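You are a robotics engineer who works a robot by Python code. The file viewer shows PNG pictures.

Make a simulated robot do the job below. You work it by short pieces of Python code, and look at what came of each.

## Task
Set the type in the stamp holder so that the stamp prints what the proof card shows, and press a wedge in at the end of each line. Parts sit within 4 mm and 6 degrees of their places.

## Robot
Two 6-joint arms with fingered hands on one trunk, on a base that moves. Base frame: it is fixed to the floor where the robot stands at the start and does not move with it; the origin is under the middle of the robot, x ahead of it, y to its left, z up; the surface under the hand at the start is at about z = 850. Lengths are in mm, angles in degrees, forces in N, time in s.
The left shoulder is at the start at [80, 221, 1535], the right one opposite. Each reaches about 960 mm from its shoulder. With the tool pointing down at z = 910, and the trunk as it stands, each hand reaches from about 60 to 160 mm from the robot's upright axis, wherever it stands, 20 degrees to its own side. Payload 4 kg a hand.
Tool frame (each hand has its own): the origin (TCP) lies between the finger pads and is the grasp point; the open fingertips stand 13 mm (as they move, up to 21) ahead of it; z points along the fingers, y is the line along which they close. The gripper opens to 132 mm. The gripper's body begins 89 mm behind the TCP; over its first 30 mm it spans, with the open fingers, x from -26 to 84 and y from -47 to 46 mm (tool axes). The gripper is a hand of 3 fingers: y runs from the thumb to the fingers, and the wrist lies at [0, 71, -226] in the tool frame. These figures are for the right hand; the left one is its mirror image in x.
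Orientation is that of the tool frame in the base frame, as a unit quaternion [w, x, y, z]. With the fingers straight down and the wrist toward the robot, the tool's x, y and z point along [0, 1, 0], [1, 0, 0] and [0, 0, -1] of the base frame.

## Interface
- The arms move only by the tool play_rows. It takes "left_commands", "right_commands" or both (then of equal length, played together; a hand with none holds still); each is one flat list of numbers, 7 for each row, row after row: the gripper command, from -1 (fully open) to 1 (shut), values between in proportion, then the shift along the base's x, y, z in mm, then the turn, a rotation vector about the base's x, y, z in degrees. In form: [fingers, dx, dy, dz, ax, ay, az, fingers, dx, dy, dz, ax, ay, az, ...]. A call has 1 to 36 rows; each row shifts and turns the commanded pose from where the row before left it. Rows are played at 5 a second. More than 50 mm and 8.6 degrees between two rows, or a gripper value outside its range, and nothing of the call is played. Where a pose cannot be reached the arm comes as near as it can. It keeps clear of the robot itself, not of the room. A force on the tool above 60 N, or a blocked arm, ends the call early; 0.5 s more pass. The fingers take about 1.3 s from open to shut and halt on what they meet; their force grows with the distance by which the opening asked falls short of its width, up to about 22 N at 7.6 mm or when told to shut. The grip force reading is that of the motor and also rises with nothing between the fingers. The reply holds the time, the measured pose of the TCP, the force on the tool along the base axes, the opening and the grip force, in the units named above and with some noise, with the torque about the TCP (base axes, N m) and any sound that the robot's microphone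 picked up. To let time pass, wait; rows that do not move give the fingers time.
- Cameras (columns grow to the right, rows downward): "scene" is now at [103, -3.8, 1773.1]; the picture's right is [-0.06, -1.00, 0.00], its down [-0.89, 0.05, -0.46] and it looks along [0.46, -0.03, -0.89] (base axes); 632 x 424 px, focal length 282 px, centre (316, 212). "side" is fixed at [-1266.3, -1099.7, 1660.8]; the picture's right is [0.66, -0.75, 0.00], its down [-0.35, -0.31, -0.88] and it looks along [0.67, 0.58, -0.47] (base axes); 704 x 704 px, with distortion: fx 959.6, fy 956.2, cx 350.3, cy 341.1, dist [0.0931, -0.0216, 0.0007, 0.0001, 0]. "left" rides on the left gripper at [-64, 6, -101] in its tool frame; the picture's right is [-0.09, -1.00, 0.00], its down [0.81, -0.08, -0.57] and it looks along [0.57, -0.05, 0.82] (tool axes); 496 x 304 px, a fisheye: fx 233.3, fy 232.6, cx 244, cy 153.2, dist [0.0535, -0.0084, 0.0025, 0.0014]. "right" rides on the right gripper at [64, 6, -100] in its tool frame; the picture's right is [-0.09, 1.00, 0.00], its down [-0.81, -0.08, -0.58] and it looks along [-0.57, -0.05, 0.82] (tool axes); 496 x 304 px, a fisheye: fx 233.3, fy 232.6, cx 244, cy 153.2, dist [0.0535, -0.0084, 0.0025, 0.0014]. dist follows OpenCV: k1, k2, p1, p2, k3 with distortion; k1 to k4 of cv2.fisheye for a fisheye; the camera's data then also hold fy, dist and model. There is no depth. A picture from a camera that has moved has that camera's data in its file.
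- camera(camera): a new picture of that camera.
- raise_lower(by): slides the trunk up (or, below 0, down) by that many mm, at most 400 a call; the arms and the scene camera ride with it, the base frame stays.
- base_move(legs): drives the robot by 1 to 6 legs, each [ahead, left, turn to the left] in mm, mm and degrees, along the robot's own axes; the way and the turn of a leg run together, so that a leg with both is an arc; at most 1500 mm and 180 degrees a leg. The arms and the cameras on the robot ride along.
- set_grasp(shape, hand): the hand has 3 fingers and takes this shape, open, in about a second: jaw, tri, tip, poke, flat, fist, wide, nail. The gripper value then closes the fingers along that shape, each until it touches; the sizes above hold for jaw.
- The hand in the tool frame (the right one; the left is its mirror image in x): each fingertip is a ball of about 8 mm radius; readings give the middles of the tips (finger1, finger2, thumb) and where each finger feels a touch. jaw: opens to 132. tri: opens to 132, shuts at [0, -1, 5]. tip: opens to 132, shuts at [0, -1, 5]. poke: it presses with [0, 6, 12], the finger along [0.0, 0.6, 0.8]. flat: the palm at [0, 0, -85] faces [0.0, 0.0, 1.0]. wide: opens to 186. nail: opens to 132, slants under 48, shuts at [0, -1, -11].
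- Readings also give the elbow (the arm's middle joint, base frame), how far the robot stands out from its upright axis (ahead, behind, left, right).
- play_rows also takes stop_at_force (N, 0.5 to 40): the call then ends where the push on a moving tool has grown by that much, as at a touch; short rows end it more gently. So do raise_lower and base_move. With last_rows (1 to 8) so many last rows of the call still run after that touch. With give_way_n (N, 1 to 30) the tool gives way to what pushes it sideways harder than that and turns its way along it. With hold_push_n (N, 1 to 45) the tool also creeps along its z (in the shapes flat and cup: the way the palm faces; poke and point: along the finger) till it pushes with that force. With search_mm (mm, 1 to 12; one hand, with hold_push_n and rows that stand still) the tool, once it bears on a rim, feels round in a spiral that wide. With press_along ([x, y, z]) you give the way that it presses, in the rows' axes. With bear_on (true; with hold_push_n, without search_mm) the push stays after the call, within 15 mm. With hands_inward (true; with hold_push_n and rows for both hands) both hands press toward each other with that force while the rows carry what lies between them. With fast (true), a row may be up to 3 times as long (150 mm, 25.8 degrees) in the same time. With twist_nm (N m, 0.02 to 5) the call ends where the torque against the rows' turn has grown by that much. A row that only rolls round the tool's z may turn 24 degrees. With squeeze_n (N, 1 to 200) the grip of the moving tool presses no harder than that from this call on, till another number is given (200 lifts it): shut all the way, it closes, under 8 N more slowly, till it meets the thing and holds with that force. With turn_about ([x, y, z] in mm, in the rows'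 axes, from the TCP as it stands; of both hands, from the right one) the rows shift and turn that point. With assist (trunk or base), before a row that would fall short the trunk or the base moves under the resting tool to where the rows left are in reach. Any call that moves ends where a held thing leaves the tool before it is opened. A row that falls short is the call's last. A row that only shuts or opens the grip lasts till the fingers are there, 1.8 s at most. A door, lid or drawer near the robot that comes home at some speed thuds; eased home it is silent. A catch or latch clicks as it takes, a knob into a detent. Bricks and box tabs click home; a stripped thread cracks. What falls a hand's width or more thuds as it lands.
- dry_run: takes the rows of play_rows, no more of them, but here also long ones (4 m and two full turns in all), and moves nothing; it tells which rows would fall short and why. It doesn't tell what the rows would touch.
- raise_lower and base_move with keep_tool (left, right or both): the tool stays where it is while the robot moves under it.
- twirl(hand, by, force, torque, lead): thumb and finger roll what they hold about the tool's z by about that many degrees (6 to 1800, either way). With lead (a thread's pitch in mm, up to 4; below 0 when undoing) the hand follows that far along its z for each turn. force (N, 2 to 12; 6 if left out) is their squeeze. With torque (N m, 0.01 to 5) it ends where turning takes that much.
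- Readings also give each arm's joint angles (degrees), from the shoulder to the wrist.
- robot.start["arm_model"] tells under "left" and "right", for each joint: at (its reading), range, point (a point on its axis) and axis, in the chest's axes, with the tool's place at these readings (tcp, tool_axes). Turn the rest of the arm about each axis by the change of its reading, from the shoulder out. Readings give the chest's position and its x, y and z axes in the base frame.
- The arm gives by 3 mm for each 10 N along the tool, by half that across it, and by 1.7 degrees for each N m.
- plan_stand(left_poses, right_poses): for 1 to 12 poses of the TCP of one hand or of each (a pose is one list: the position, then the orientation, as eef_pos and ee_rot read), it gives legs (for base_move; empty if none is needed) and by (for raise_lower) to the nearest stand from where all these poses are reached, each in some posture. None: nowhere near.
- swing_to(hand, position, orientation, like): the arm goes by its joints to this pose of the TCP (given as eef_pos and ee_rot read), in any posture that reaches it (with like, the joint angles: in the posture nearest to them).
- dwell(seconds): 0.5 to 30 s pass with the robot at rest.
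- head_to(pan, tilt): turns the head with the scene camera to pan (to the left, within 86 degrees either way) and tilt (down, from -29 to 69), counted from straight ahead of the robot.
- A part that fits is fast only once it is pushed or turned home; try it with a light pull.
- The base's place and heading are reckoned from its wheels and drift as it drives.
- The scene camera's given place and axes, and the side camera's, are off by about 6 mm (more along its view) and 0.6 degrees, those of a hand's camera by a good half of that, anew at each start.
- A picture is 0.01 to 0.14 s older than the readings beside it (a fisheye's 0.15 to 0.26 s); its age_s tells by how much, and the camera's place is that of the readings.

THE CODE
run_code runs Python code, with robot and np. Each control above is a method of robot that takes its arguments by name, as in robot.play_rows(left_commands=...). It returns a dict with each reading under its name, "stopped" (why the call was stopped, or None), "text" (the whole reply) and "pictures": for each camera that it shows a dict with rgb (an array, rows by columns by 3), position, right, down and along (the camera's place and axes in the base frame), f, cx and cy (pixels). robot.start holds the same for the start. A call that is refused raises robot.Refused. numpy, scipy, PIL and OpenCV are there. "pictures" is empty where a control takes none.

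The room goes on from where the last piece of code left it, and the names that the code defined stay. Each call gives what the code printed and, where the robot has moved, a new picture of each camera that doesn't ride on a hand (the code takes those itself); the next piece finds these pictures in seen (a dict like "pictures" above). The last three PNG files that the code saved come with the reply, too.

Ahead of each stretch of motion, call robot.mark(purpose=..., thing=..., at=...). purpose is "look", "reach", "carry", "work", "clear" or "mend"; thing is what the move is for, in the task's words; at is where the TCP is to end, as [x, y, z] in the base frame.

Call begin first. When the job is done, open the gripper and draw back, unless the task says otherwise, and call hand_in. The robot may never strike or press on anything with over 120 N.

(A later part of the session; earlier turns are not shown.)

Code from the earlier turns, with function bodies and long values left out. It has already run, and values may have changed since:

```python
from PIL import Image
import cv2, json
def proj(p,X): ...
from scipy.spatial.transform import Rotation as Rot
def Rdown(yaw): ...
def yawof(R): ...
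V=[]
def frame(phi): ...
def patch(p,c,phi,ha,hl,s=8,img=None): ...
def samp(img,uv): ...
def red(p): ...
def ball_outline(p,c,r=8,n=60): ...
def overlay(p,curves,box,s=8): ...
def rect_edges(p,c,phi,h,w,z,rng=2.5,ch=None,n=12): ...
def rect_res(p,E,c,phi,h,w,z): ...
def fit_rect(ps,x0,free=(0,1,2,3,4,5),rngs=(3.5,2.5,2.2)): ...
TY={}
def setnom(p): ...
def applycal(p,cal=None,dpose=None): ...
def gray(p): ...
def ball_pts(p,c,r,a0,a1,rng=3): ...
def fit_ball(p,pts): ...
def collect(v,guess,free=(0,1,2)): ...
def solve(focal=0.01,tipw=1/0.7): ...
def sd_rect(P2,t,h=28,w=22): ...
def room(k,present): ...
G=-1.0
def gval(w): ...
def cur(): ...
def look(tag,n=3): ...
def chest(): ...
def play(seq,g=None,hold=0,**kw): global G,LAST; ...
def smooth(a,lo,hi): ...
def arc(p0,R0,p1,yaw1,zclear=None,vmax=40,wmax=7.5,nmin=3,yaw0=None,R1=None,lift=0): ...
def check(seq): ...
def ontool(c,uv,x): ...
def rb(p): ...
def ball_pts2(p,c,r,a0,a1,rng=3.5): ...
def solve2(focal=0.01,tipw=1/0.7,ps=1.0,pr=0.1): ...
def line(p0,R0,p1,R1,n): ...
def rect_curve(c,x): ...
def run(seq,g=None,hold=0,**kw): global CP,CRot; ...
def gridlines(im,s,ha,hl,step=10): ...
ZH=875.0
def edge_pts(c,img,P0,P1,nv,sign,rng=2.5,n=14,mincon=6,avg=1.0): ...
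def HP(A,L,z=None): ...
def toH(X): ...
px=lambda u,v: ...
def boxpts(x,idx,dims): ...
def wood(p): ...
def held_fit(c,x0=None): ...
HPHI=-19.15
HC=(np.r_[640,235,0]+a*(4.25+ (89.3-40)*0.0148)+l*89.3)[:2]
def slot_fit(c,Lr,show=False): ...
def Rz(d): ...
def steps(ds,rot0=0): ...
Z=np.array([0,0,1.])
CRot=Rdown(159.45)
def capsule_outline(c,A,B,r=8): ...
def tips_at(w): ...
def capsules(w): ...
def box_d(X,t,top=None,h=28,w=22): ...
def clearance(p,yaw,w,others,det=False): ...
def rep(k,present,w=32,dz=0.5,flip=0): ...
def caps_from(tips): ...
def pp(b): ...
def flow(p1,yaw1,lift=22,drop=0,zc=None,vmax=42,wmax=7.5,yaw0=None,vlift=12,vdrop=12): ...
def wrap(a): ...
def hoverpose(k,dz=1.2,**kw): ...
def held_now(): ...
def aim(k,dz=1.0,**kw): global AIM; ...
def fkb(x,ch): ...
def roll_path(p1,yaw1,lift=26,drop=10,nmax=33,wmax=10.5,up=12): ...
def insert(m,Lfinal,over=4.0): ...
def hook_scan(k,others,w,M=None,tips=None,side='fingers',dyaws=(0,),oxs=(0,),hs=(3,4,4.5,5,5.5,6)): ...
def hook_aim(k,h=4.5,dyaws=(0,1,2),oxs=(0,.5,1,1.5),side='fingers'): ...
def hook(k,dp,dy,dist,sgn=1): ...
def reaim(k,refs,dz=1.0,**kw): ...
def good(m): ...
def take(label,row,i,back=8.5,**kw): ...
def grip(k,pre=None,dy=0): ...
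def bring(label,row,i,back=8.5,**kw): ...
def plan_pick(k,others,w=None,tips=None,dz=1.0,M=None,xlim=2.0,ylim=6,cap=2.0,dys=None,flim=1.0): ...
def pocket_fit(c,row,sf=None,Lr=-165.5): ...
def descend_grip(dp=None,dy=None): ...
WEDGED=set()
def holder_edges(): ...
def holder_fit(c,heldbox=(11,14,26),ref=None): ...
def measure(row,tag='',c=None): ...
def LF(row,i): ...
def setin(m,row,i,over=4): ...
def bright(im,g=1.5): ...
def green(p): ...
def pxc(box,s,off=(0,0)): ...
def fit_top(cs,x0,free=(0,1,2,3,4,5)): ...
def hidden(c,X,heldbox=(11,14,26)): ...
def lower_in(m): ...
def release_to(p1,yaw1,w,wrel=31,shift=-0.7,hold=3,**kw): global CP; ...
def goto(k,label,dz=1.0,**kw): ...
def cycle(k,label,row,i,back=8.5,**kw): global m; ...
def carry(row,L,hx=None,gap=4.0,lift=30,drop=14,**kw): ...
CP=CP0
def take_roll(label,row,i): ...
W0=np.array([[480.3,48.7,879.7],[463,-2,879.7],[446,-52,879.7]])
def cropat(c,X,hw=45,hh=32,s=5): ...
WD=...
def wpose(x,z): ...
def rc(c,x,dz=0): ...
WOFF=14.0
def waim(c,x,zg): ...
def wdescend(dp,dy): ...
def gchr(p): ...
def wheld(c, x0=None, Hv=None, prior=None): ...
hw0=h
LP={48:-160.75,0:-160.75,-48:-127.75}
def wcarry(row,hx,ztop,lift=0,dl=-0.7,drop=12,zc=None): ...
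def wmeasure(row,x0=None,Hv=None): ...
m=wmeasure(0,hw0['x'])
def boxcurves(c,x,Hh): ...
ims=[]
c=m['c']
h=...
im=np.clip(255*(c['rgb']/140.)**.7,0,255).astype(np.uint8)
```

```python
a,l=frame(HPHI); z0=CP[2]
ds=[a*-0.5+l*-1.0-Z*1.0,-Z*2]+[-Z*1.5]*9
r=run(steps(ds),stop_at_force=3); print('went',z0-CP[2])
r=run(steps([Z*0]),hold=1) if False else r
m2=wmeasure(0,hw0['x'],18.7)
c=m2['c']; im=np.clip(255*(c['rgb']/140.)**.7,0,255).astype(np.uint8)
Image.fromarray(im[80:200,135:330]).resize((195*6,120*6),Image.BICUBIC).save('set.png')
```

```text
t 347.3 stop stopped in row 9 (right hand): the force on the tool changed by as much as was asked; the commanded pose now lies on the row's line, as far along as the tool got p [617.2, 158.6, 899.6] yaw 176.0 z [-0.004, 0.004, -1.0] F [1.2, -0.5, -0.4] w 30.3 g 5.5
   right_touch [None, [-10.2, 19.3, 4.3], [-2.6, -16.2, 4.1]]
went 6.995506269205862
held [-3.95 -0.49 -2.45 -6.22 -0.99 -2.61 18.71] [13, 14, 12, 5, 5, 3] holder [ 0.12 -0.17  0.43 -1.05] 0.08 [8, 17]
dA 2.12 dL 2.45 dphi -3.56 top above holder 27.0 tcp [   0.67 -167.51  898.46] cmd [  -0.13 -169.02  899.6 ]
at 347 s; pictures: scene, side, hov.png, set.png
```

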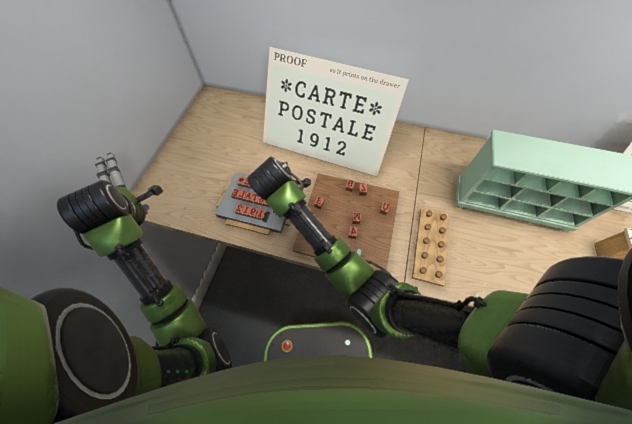

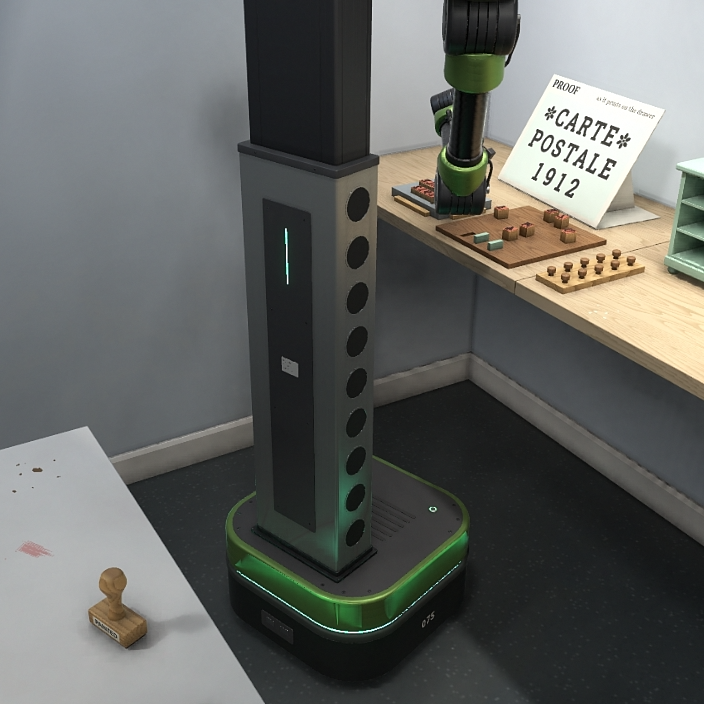

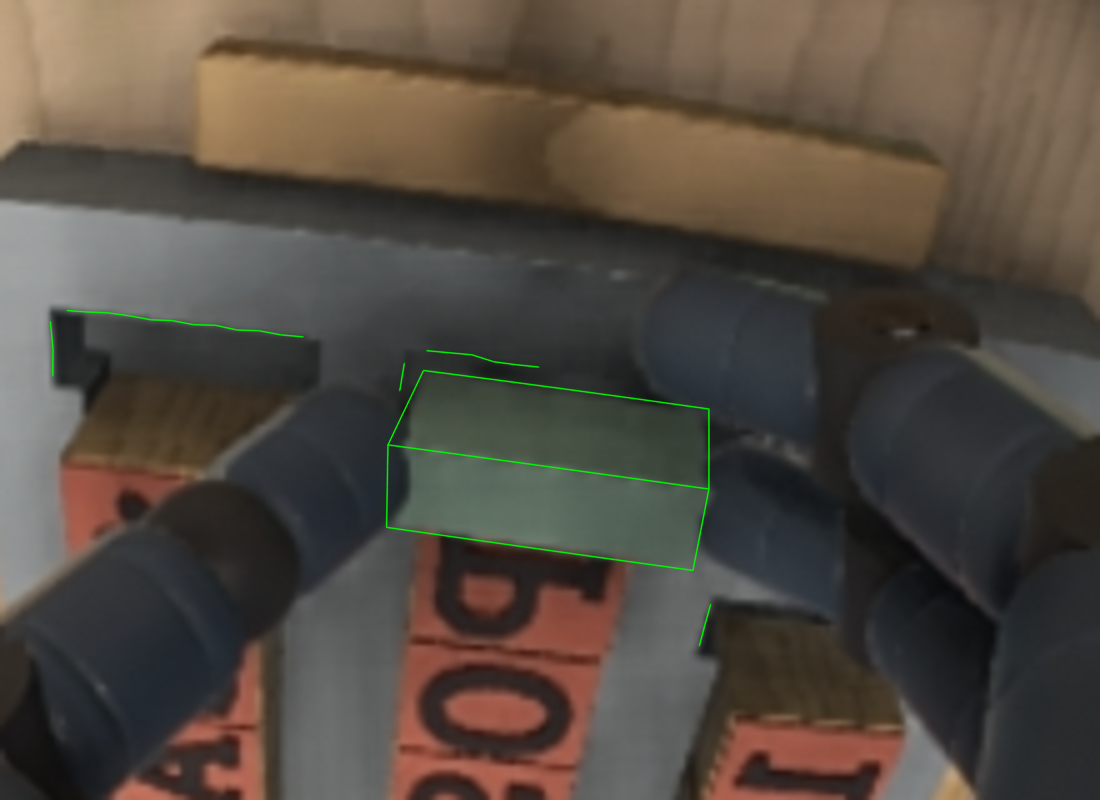

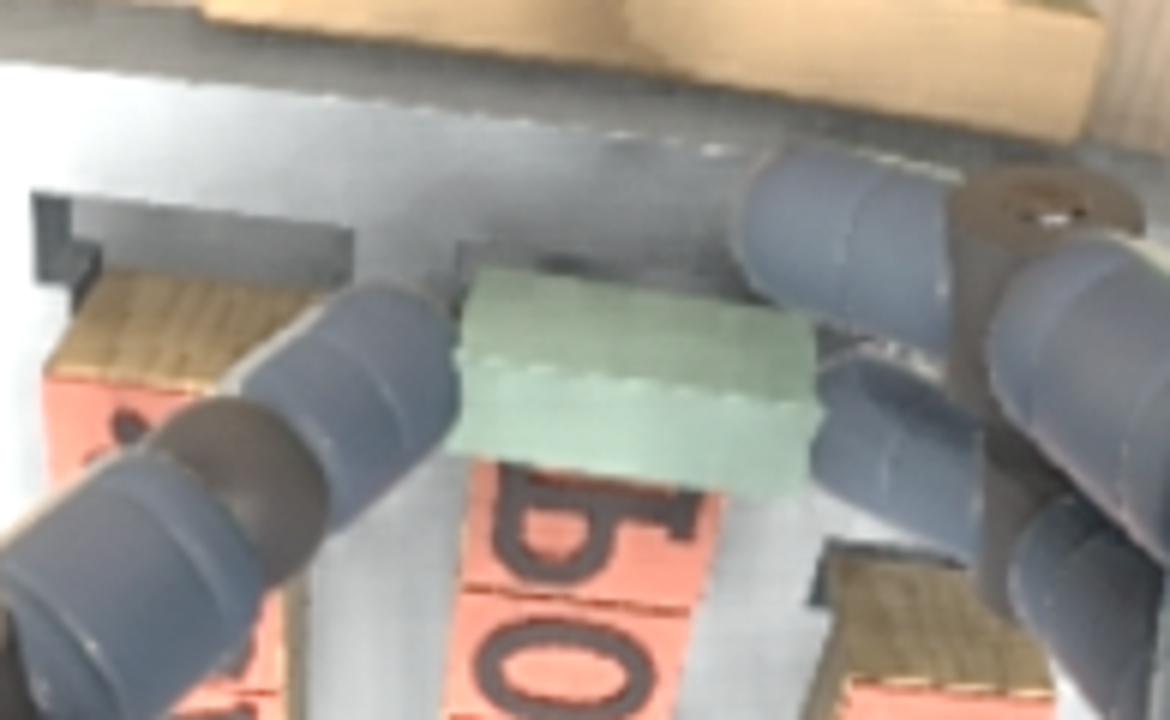

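```python
def pocket_curve(c,row,x):
    a,l=frame(HPHI); th=np.radians(x[2]); P=[]
    for dA,dL in ((18.5,6.15),(18.5,-6.15),(-18.5,-6.15),(-18.5,6.15),(18.5,6.15)):
        P.append(np.r_[HC,ZH+x[3]]+a*(row+dA+x[0]-th*dL)+l*(LP[row]+dL+x[1]+th*dA))
    return proj(c,np.vstack([np.linspace(A,B,6) for A,B in zip(P[:-1],P[1:])]))
ims=[]
for mm in (m,m2):
    c=mm['c']; x=mm['sf'][0]
    # rectified on the holder's top plane
    C=HP(0+x[0],LP[0]+x[1],ZH+x[3]); im=patch(c,C,HPHI+x[2],32,24,14).astype(float); im=np.clip(255*(im/130.)**.8,0,255).astype(np.uint8).copy()
    cv2.rectangle(im,(int((24-6.15)*14),int((32-18.5)*14)),(int((24+6.15)*14),int((32+18.5)*14)),(255,255,0),1)
    ims.append(im); print('cam',toH(c['position'])-toH(C))
Image.fromarray(np.hstack(ims)).save('hov.png')
```

```text
cam [ 11.86 -73.58 142.14]
cam [  9.98 -74.98 133.59]
at 347 s; pictures: hov.png
```

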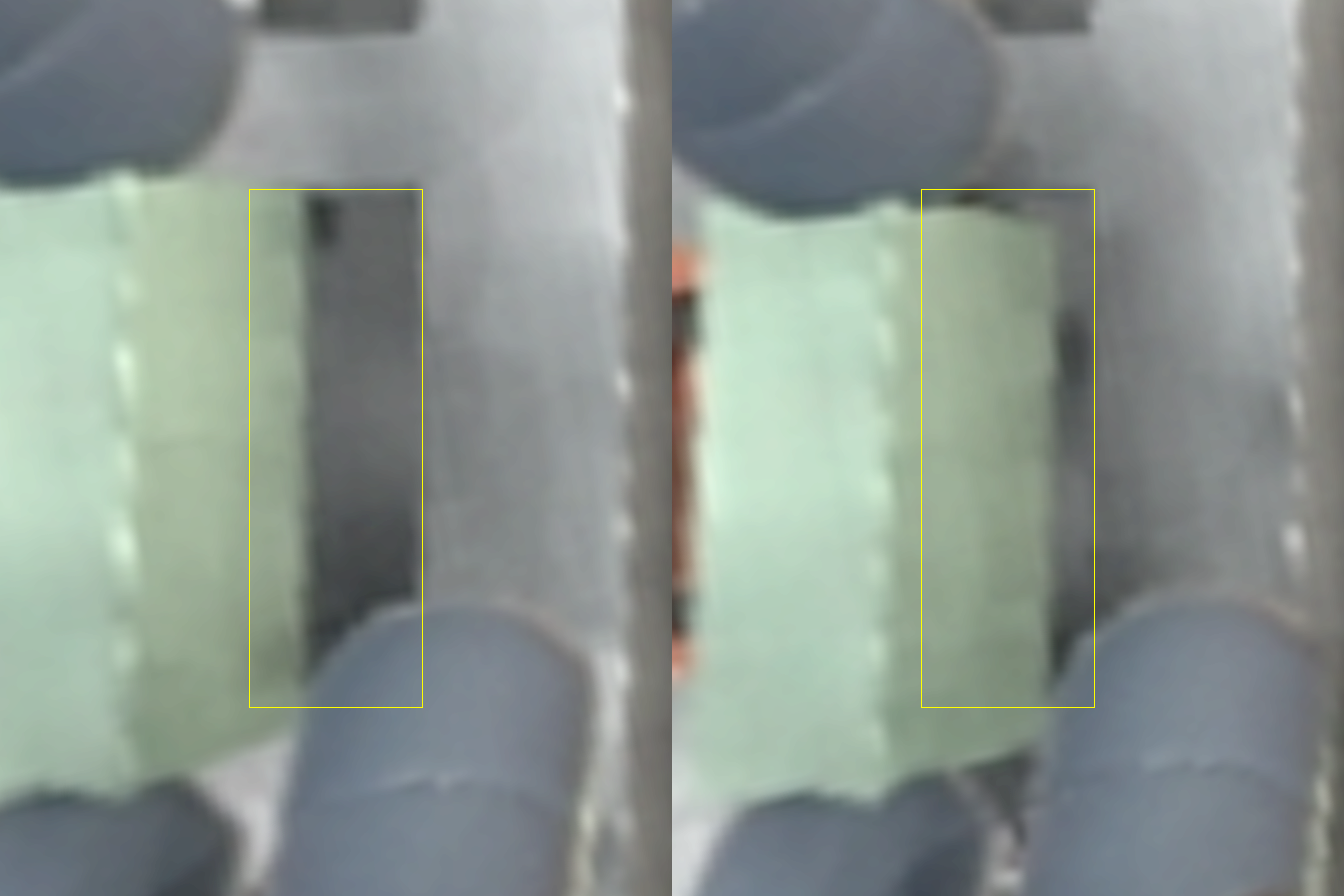

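```python
a,l=frame(HPHI); z0=CP[2]
ds=[a*1.2+l*0.2+Z*1.0,a*0.9+l*0.1,-Z*1.2]+[-Z*1.4]*6
r=run(steps(ds),stop_at_force=3); print('went',z0-CP[2])
def wview(row,name='hov.png'):
    c=look('wedge view',5); x,e,n,cs=holder_fit(c,heldbox=None,ref=(row,LP[row])); print('holder',x,round(e,2),n,'tips',c['tips'].tolist())
    C=HP(row+x[0],LP[row]+x[1],ZH+x[3]); im=patch(c,C,HPHI+x[2],32,24,14).astype(float); im=np.clip(255*(im/130.)**.8,0,255).astype(np.uint8).copy()
    cv2.rectangle(im,(int((24-6.15)*14),int((32-18.5)*14)),(int((24+6.15)*14),int((32+18.5)*14)),(255,255,0),1)
    print('cam',toH(c['position'])-toH(C),'tcp',toH(c['tcp'])-toH(C))
    i2=np.clip(255*(c['rgb']/140.)**.7,0,255).astype(np.uint8); i2=np.array(Image.fromarray(i2[60:220,150:330]).resize((1008,896),Image.BICUBIC))
    Image.fromarray(np.hstack([im,i2])).save(name); return c,x
c,x=wview(0)
```

```text
t 349.5 stop None p [620.0, 158.5, 890.2] yaw 176.0 z [-0.004, 0.002, -1.0] F [-0.6, 0.5, 0.8] w 29.1 g 2.9
   right_touch [None, [-9.9, 19.3, 5.9], [-1.8, -16.1, 4.1]]
went 8.599999999999909
holder [ 1.05  0.67 -0.02 -1.8 ] 0.05 [6, 15] tips [[12.3, 21.2, 5.6], [-11.5, 25.3, 5.4], [0.0, -23.2, 4.3]]
cam [ 11.44 -75.1  124.83] tcp [ 2.1  -6.62 15.8 ]
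at 350 s; pictures: scene, side, hov.png
```

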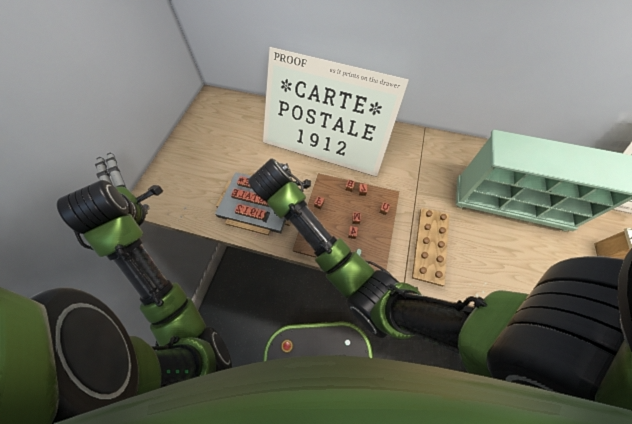

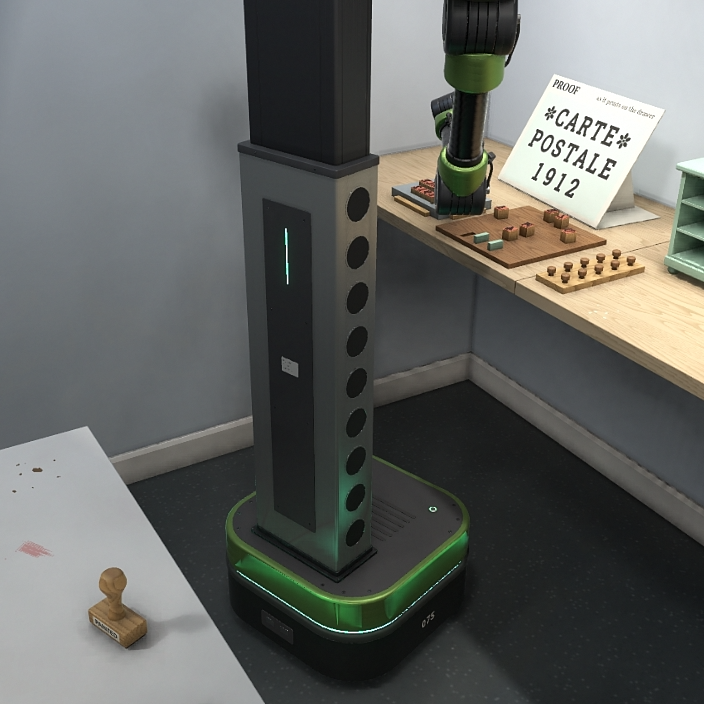

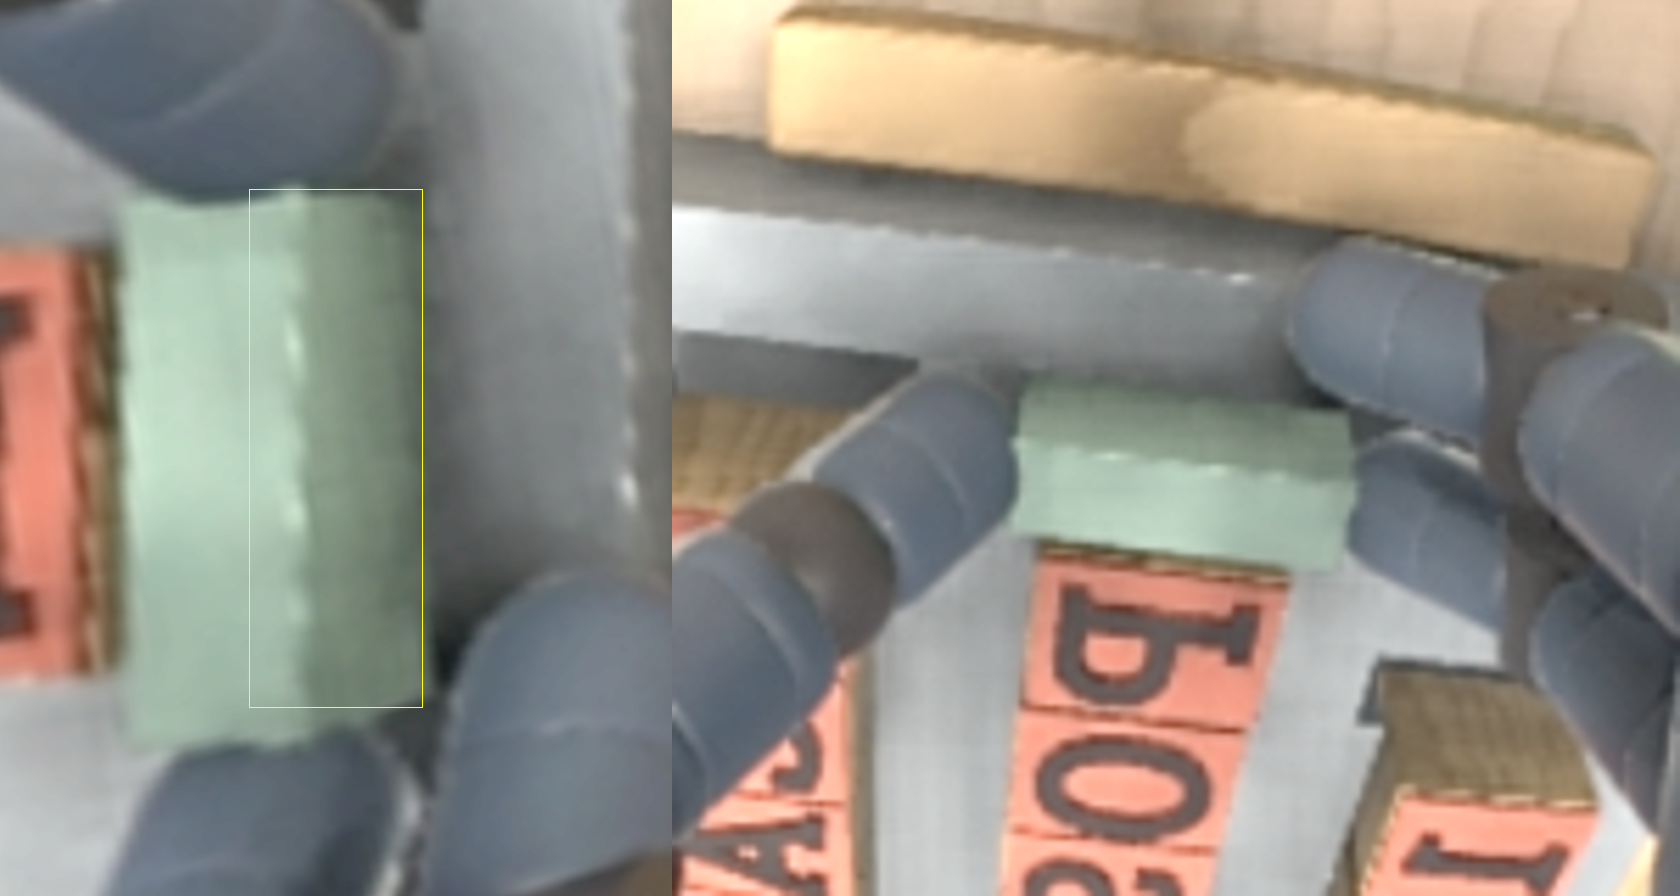

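```python
WEDGED.add(0)
def to_press(row,c,x,ztop_rel=31,wrel=38,shift=1.5,up=None):
    a,l=frame(HPHI); C=HP(row+x[0],LP[row]+x[1],ZH+x[3]); off=CP-c['tcp']      # picture frame -> commanded frame
    yaw=HPHI+0.3+180+26.0; R1=Rdown(yaw); p1=C-l*0.7-R1@np.array([-5.85,-1.1,0])+Z*ztop_rel+off
    p0=CP.copy(); R0=CRot; ps=p0+R0[:,1]*shift; h=max(p1[2]-p0[2],6); p1[2]=p0[2]+h
    rv=Rot.from_matrix(R1@R0.T).as_rotvec(); Rr=lambda s:Rot.from_rotvec(rv*s).as_matrix()@R0
    seq=[(p0,R0),(p0,R0),(ps,R0),(ps+Z*h*.25,R0),(ps+Z*h*.65,R0),(ps+Z*h,Rr(.1))]
    for s in (.45,.8,1.): seq.append((ps+Z*h+(p1-ps-Z*h)*s,Rr(s)))
    assert check(seq)[0]>0.5,check(seq)
    robot.mark(purpose='work',thing=f'press the wedge of line {2-row//48} home',at=(p1-Z*(h-9)).tolist())
    return run(seq,[gval(wrel)]*6+[gval(20),gval(8)],hold=3)
r=to_press(0,c,x)
c,x=wview(0)
```

```text
t 353.0 stop None p [620.5, 159.4, 904.2] yaw -172.8 z [0.003, -0.003, -1.0] F [0.2, 0.6, 0.2] w 9.6 g 0.0
holder [ 0.16  0.08  0.25 -0.31] 0.04 [6, 12] tips [[12.0, 10.9, 3.2], [-11.9, 10.6, 4.5], [-0.7, -11.1, 2.9]]
cam [ 23.8  -70.95 138.43] tcp [ 2.45 -5.53 29.22]
at 353 s; pictures: scene, side, hov.png
```

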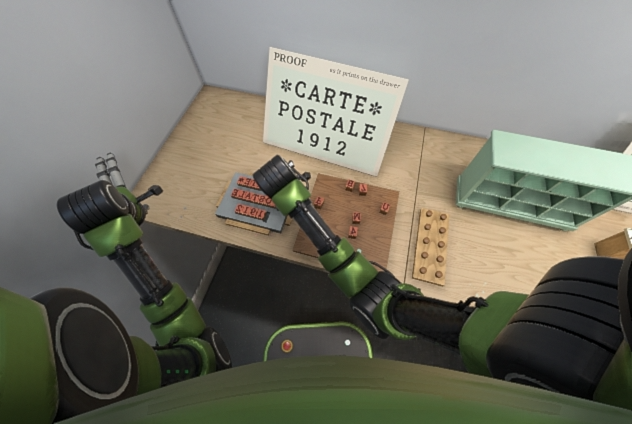

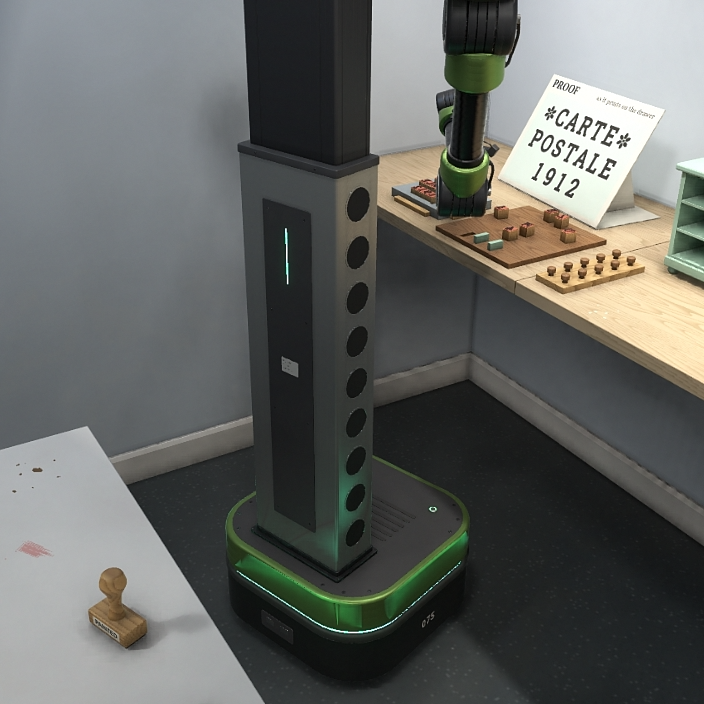

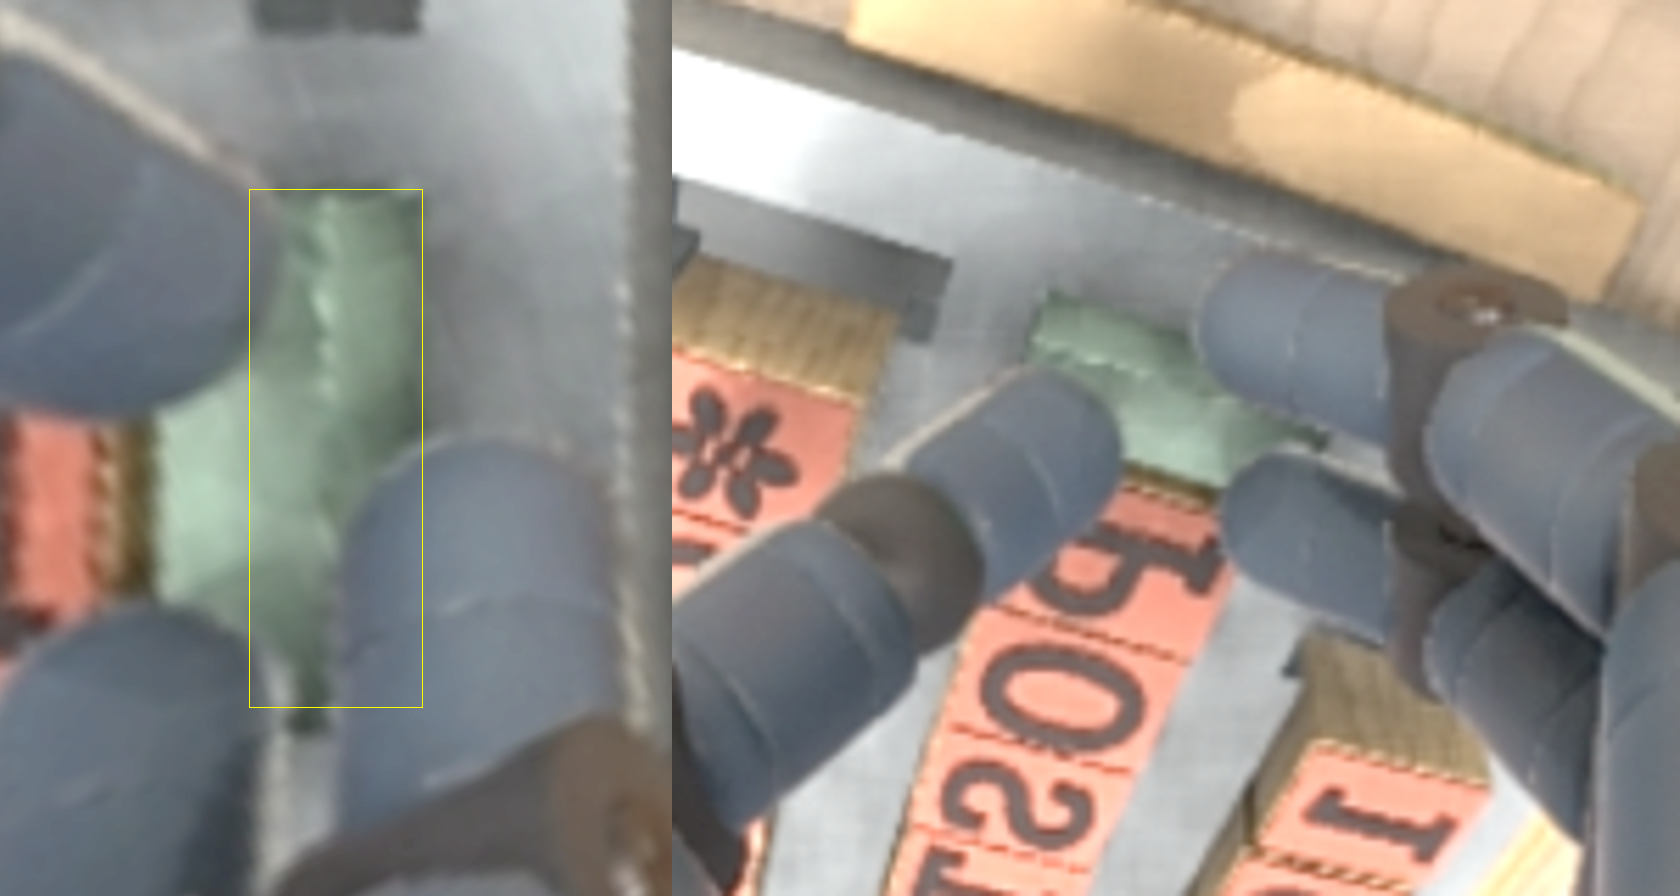

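```python
z0=CP[2]
r=run(steps([-Z*2,-Z*2]+[-Z*1.3]*13),stop_at_force=18); print('went',z0-CP[2]); print(r['text'][:1500])
c,x=wview(0)
```

```text
t 355.7 stop stopped in row 11 (right hand): the force on the tool changed by as much as was asked; the commanded pose now lies on the row's line, as far along as the tool got p [620.6, 160.2, 900.3] yaw -172.7 z [0.01, 0.002, -1.0] F [-0.5, 0.2, 2.4] w 7.6 g 0.0
   right_touch [None, [-10.9, 11.7, 15.3], [-0.3, -14.4, 15.0]]
   heard snap
went 5.897674807681142
time: 355.7
left_eef_pos: [603.5, 527.8, 1051.1]
left_ee_rot: [0.277, 0.436, 0.725, 0.456]
left_contact_force: [0.4, -0.4, -0.5]
left_moment: [0.02, 0.01, -0.01]
left_grip_width: 131.6
left_grasp_force: 0.1
left_shape: jaw
left_fingertips: [[-11.8, 74.0, 5.5], [11.5, 74.1, 4.7], [0.7, -74.8, 4.2]]
left_joint angles: [29.0, -2.5, 0.0, 134.5, 0.6, -107.3, -0.6]
left_elbow: [201.7, 314.1, 1010.9]
right_eef_pos: [620.6, 160.2, 900.3]
right_ee_rot: [-0.004, 0.751, -0.661, 0.003]
right_contact_force: [-0.5, 0.2, 2.4]
right_moment: [0.01, 0.02, 0.02]
right_grip_width: 7.6
right_grasp_force: 0.0
right_shape: tip
right_fingertips: [[12.1, 11.6, 4.9], [-11.9, 11.2, 4.6], [-0.7, -12.6, 3.8]]
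right_touch: [-, [-10.9, 11.7, 15.3], [-0.3, -14.4, 15.0]]
right_joint angles: [-38.5, 14.8, 0.0, 97.0, -20.2, -76.2, -150.3]
right_elbow: [286.9, -56.9, 1033.6]
right joints allow a turn about the tool's z of: [70.0, -20.0]
trunk travel left (down, up): [-641.0, 199.0]
robot x, y, heading: [102.5, 82.9, -0.2]
stands out: [576.0, 290.0, 488.0, 320.0]
chest position: [105.6, 82.8, 1386.9]
chest axes: [[1.0, -0.0033, -0.0017], [0.0033, 1.0, -0.0009], [0.0017, 0.0009, 1.0]]
head pan, tilt: [-3.4, 62.7]
heard: snap
stopped in row 11 (right hand): the force on the tool changed by as much as was asked; the commanded pose now lies on the row's line, as far along as the tool got
holder [-0.51  0.33  0.42 -0.11] 0.04 [6, 12] tips [[12.1, 11.6, 4.9], [-11.9, 11.2, 4.6], [-0.7, -12.6, 3.8]]
cam [ 24.11 -71.18 135.39] tcp [ 2.91 -5.05 26.57]
at 356 s; pictures: scene, side, hov.png
```

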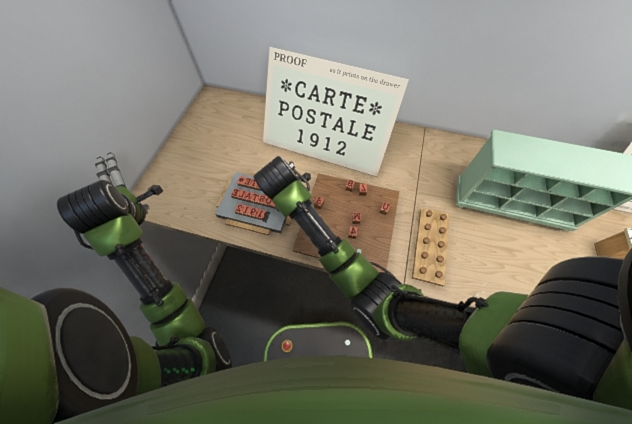

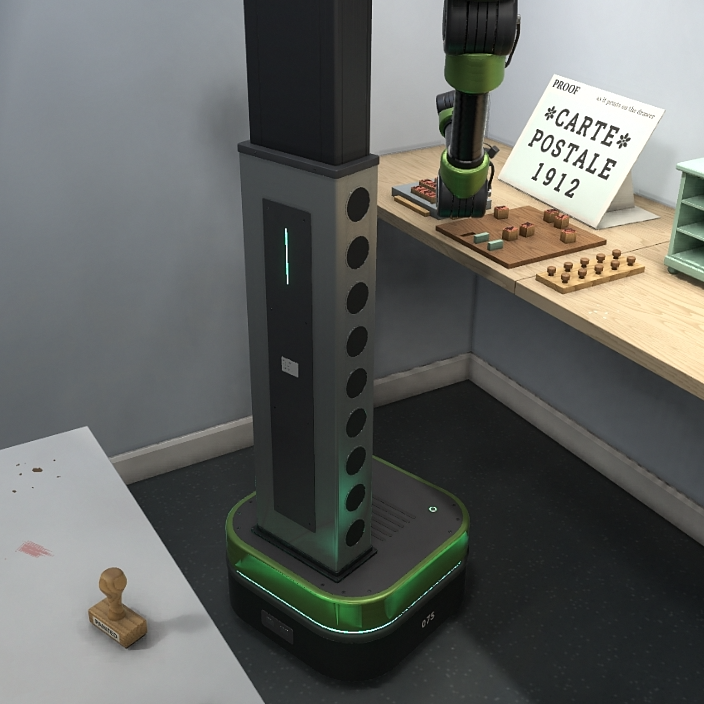

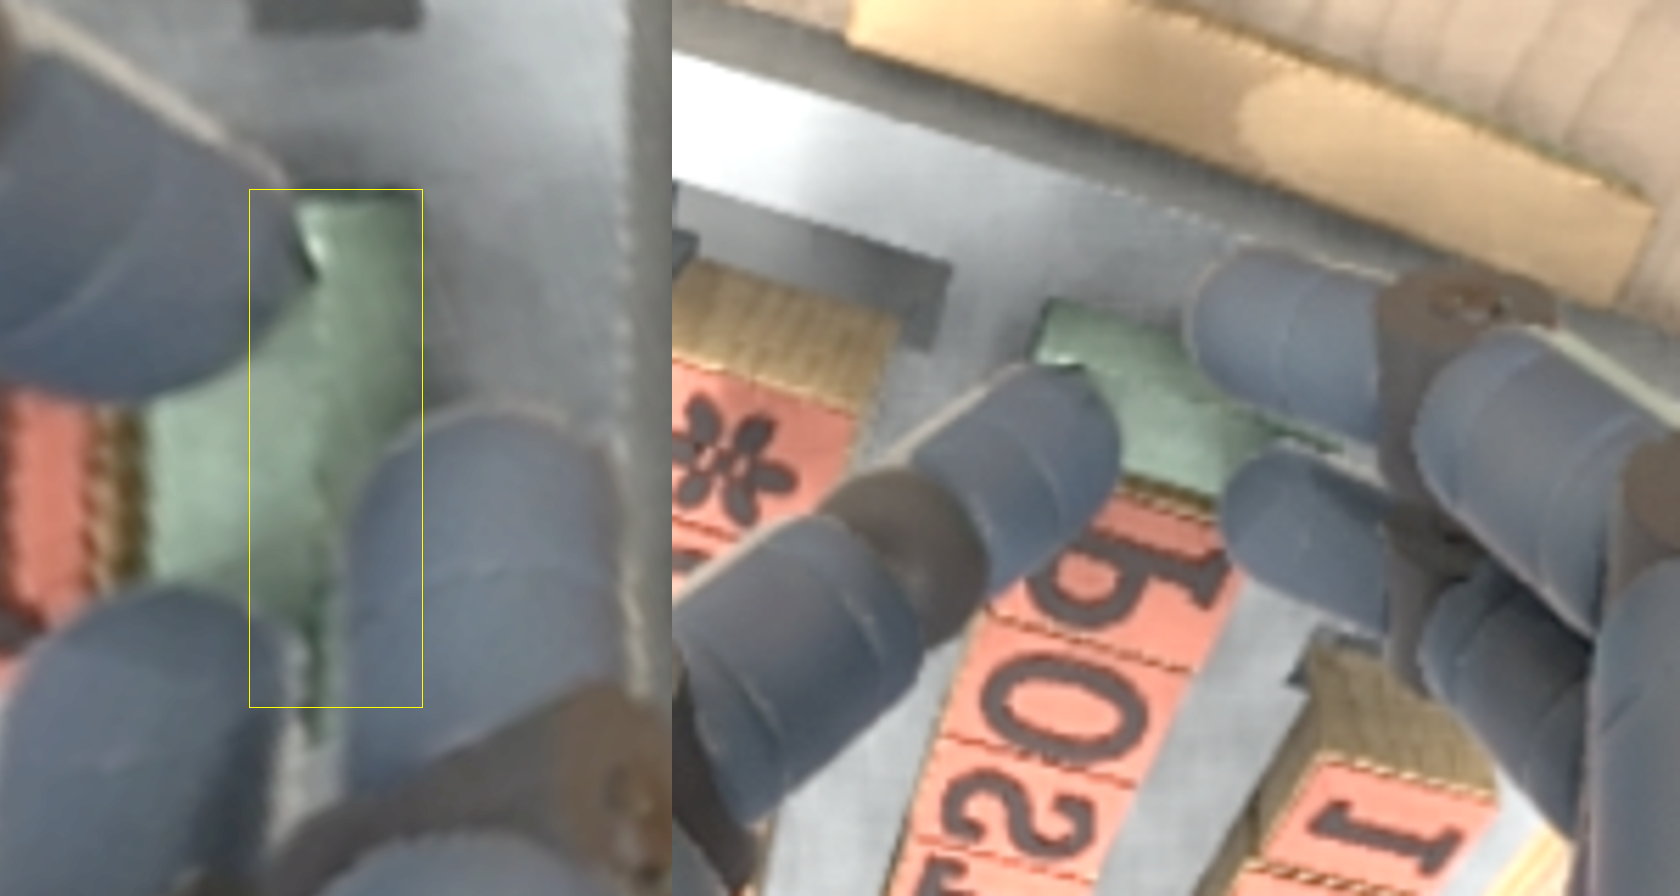

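```python
WD[1]=np.array([463.5,-0.5,-18.8,35.3,11,879.5]); WD[2]=np.array([446.7,-50.5,-18.7,35.3,11,879.5])
def goto_wedge(j,row):
    p1,y1=wpose(WD[j],902)
    seq=flow(p1,y1,lift=10,drop=10,zc=924,yaw0=yawof(CRot)%360); ck=check(seq); assert ck[0]>.5,ck
    robot.mark(purpose='reach',thing=f'wedge for line {2-row//48}',at=[float(p1[0]),float(p1[1]),880.5])
    n=len(seq)-1; run(seq,[G]*2+[gval(46)]*(n-2),hold=3)
    c=look('hover w%d'%j); x,n,e=fit_top([c],WD[j],free=(0,1,2)); xz=fit_top([c],x,free=(0,1,2,5))[0]; print(x,n,e,'zfree',xz,c['tips'].tolist(),c['tcp']-CP)
    Image.fromarray(overlay(c,[rc(c,x)]+[ball_outline(c,c['tcp']+c['R']@t) for t in c['tips']],(110,40,370,220),4)).save('aim.png')
    return c,x,n,e,xz
c,x,n,e,xz=goto_wedge(1,48); dp,dy=waim(c,x,880.5)
```

```text
t 358.3 stop None p [461.1, -9.4, 903.2] yaw 175.2 z [-0.005, -0.007, -1.0] F [-0.6, 0.1, -0.2] w 46.0 g 0.0
[465.07  -1.12 -18.97  35.3   11.   879.5 ] [[12, 12, 12, 12]] 0.15022331705268144 zfree [465.25  -0.36 -19.02  35.3   11.   878.15] [[12.5, 30.7, 5.2], [-12.1, 31.0, 4.8], [-0.4, -31.2, 3.0]] [-0.13 -2.19 -1.28]
dp [  1.68   1.58 -20.86] dy -0.14037820055662564
at 358 s; pictures: scene, side, aim.png
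```

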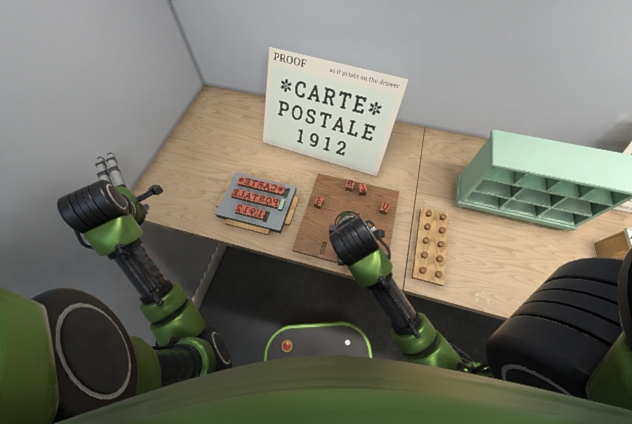

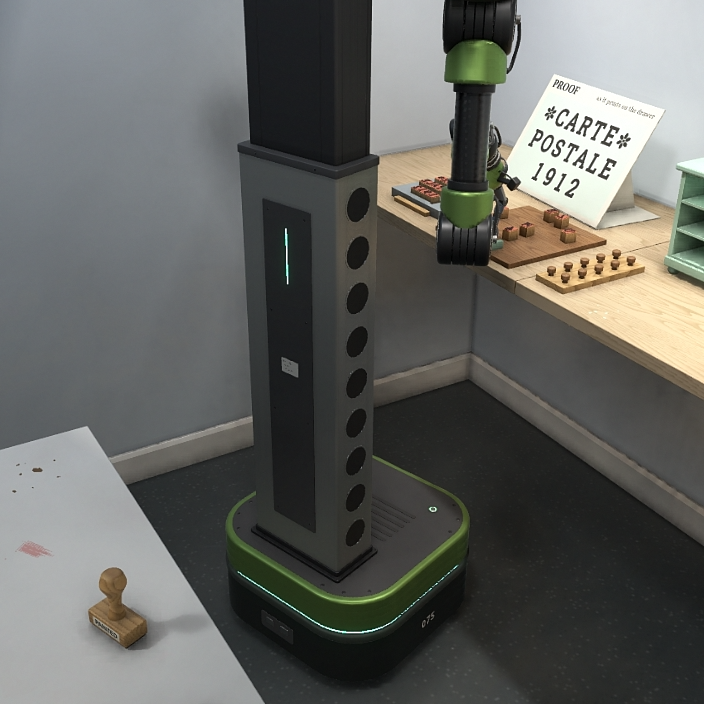

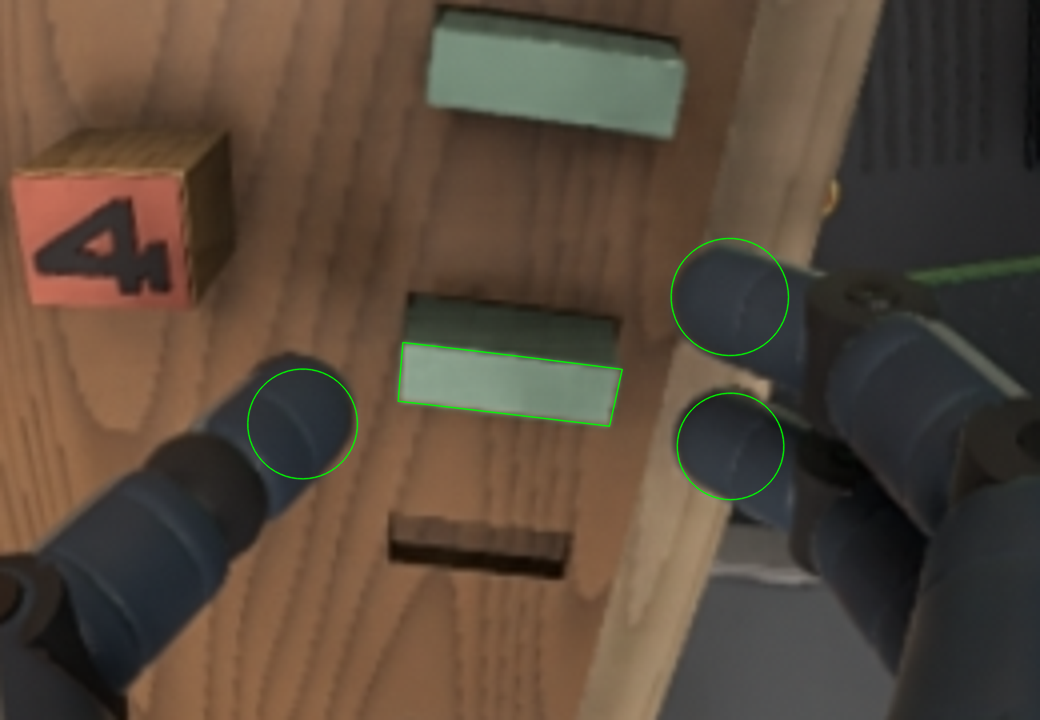

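```python
def wgrip(c,x,xz):
    xx=x.copy(); xx[:2]=0.3*x[:2]+0.7*xz[:2]; zt=0.3*x[5]+0.7*xz[5]
    p,yaw=wpose(xx,zt+1.7); dp=p-c['tcp']; dy=wrap(yaw-yawof(c['R'])); print('dp',dp,'dy',dy)
    if not wdescend(dp,dy): return None
    r=run(steps([Z*0]),gval(27),hold=2,squeeze_n=10)
    c=look('grip wedge'); x0=np.r_[(c['tcp']+c['R']@[-6,0.5,1.5])[:2],x[2],35.3,11,c['tcp'][2]-1.5]
    x,n,e=fit_top([c],x0,free=(0,1,2)); t=(np.r_[x[:2],x[5]]-c['tcp'])@c['R']; print(c['tips'].tolist(),x,n,e,'in tool',t)
    Image.fromarray(overlay(c,[rc(c,x)],(150,70,350,200),5)).save('aim.png')
    return r,t,wrap(yawof(c['R'])-180-WOFF-x[2])
g=wgrip(c,x,xz); print(g[1:])
```

```text
dp [  1.81   2.11 -20.46] dy -0.14037820055662564
t 359.8 stop None p [462.8, -7.1, 881.2] yaw 175.2 z [-0.005, -0.007, -1.0] F [0.2, 0.2, -0.2] w 46.0 g 0.0
t 361.6 stop None p [462.8, -7.2, 881.2] yaw 175.2 z [-0.005, -0.007, -1.0] F [0.5, -1.1, -0.3] w 28.6 g 6.2
   right_touch [None, [-9.7, 18.8, 5.2], [-1.9, -16.9, 2.9]]
[[12.3, 15.9, 3.5], [-11.8, 25.7, 5.8], [0.6, -21.9, 2.6]] [461.41   0.26 -18.69  35.3   11.   880.21] [[12, 0, 12, 12]] 0.11871919443060674 in tool [-5.7   2.9   1.48]
(array([-5.7 ,  2.9 ,  1.48]), np.float64(-0.027188910389497778))
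at 362 s; pictures: scene, side, aim.png
```

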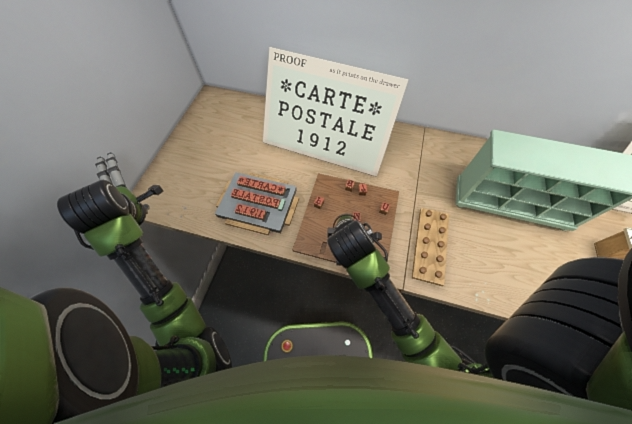

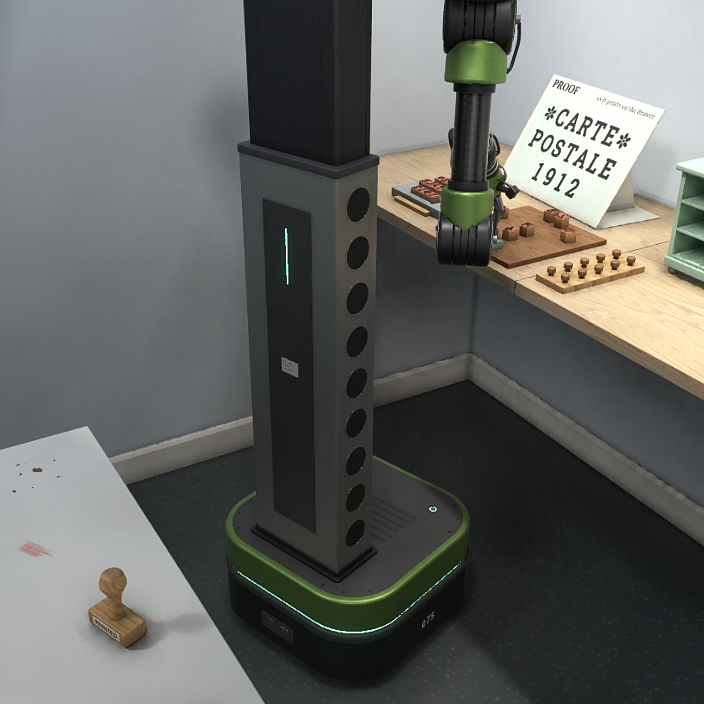

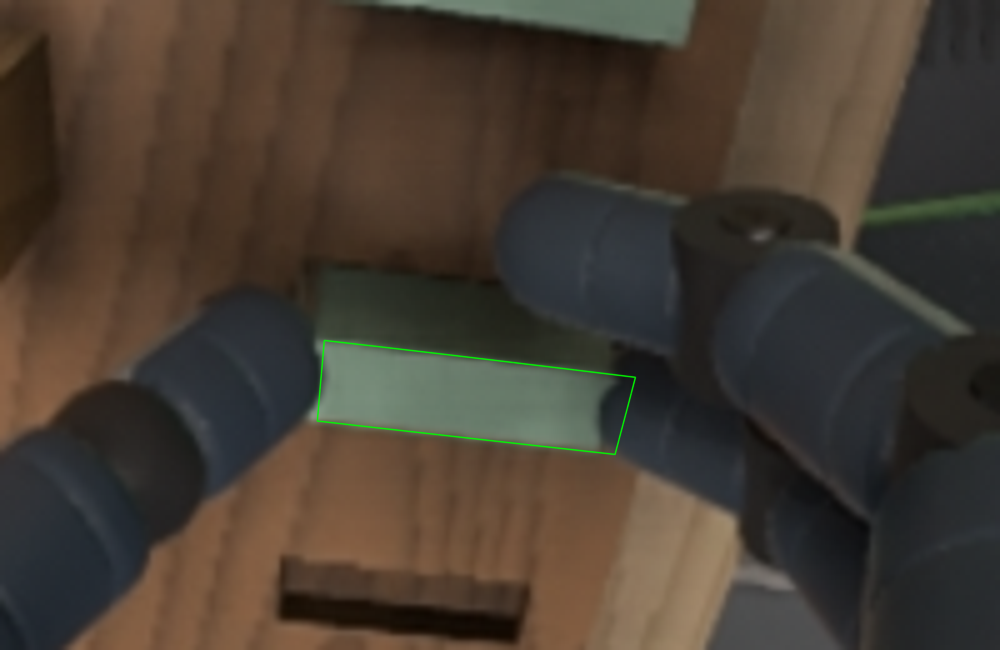

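```python
robot.mark(purpose='carry',thing='wedge to the end of line 1',at=HP(48,-166.5,897).tolist())
hx=np.array([-5.9,1.0,1.5,0,0,0.3,18.7])
r=wcarry(48,hx,ZH+27.5,lift=18,dl=-0.3,drop=10,zc=928)
c,x=wview(48)
h=wheld(c,hx,18.7); print(h['x'],h['n'],toH(h['top'])-[48+x[0],LP[48]+x[1],ZH+x[3]],toH(h['low'])-[48+x[0],LP[48]+x[1],ZH+x[3]],h['phi']-HPHI-x[2])
```

```text
t 364.9 stop None p [662.2, 142.3, 903.3] yaw 175.2 z [-0.005, -0.007, -1.0] F [0.0, 0.6, -0.7] w 28.5 g 3.5
   right_touch [None, [-10.3, 17.4, 5.1], [-2.3, -15.6, 4.3]]
Traceback (most recent call last):
  File "code109", line 4, in <module>
    c,x=wview(48)
        ~~~~~^^^^
  File "code104", line 5, in wview
    c=look('wedge view',5); x,e,n,cs=holder_fit(c,heldbox=None,ref=(row,LP[row])); print('holder',x,round(e,2),n,'tips',c['tips'].tolist())
                                     ~~~~~~~~~~^^^^^^^^^^^^^^^^^^^^^^^^^^^^^^^^^^
  File "code63", line 44, in holder_fit
    r=least_squares(f,x,loss='cauchy',f_scale=.12); x=r.x
  File "code63", line 43, in f
    return np.r_[np.concatenate(out),y[3]*.05,(y[2]-.45)*.3,y[1]*.03]
                 ~~~~~~~~~~~~~~^^^^^
ValueError: need at least one array to concatenate
at 365 s; pictures: scene, side
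```

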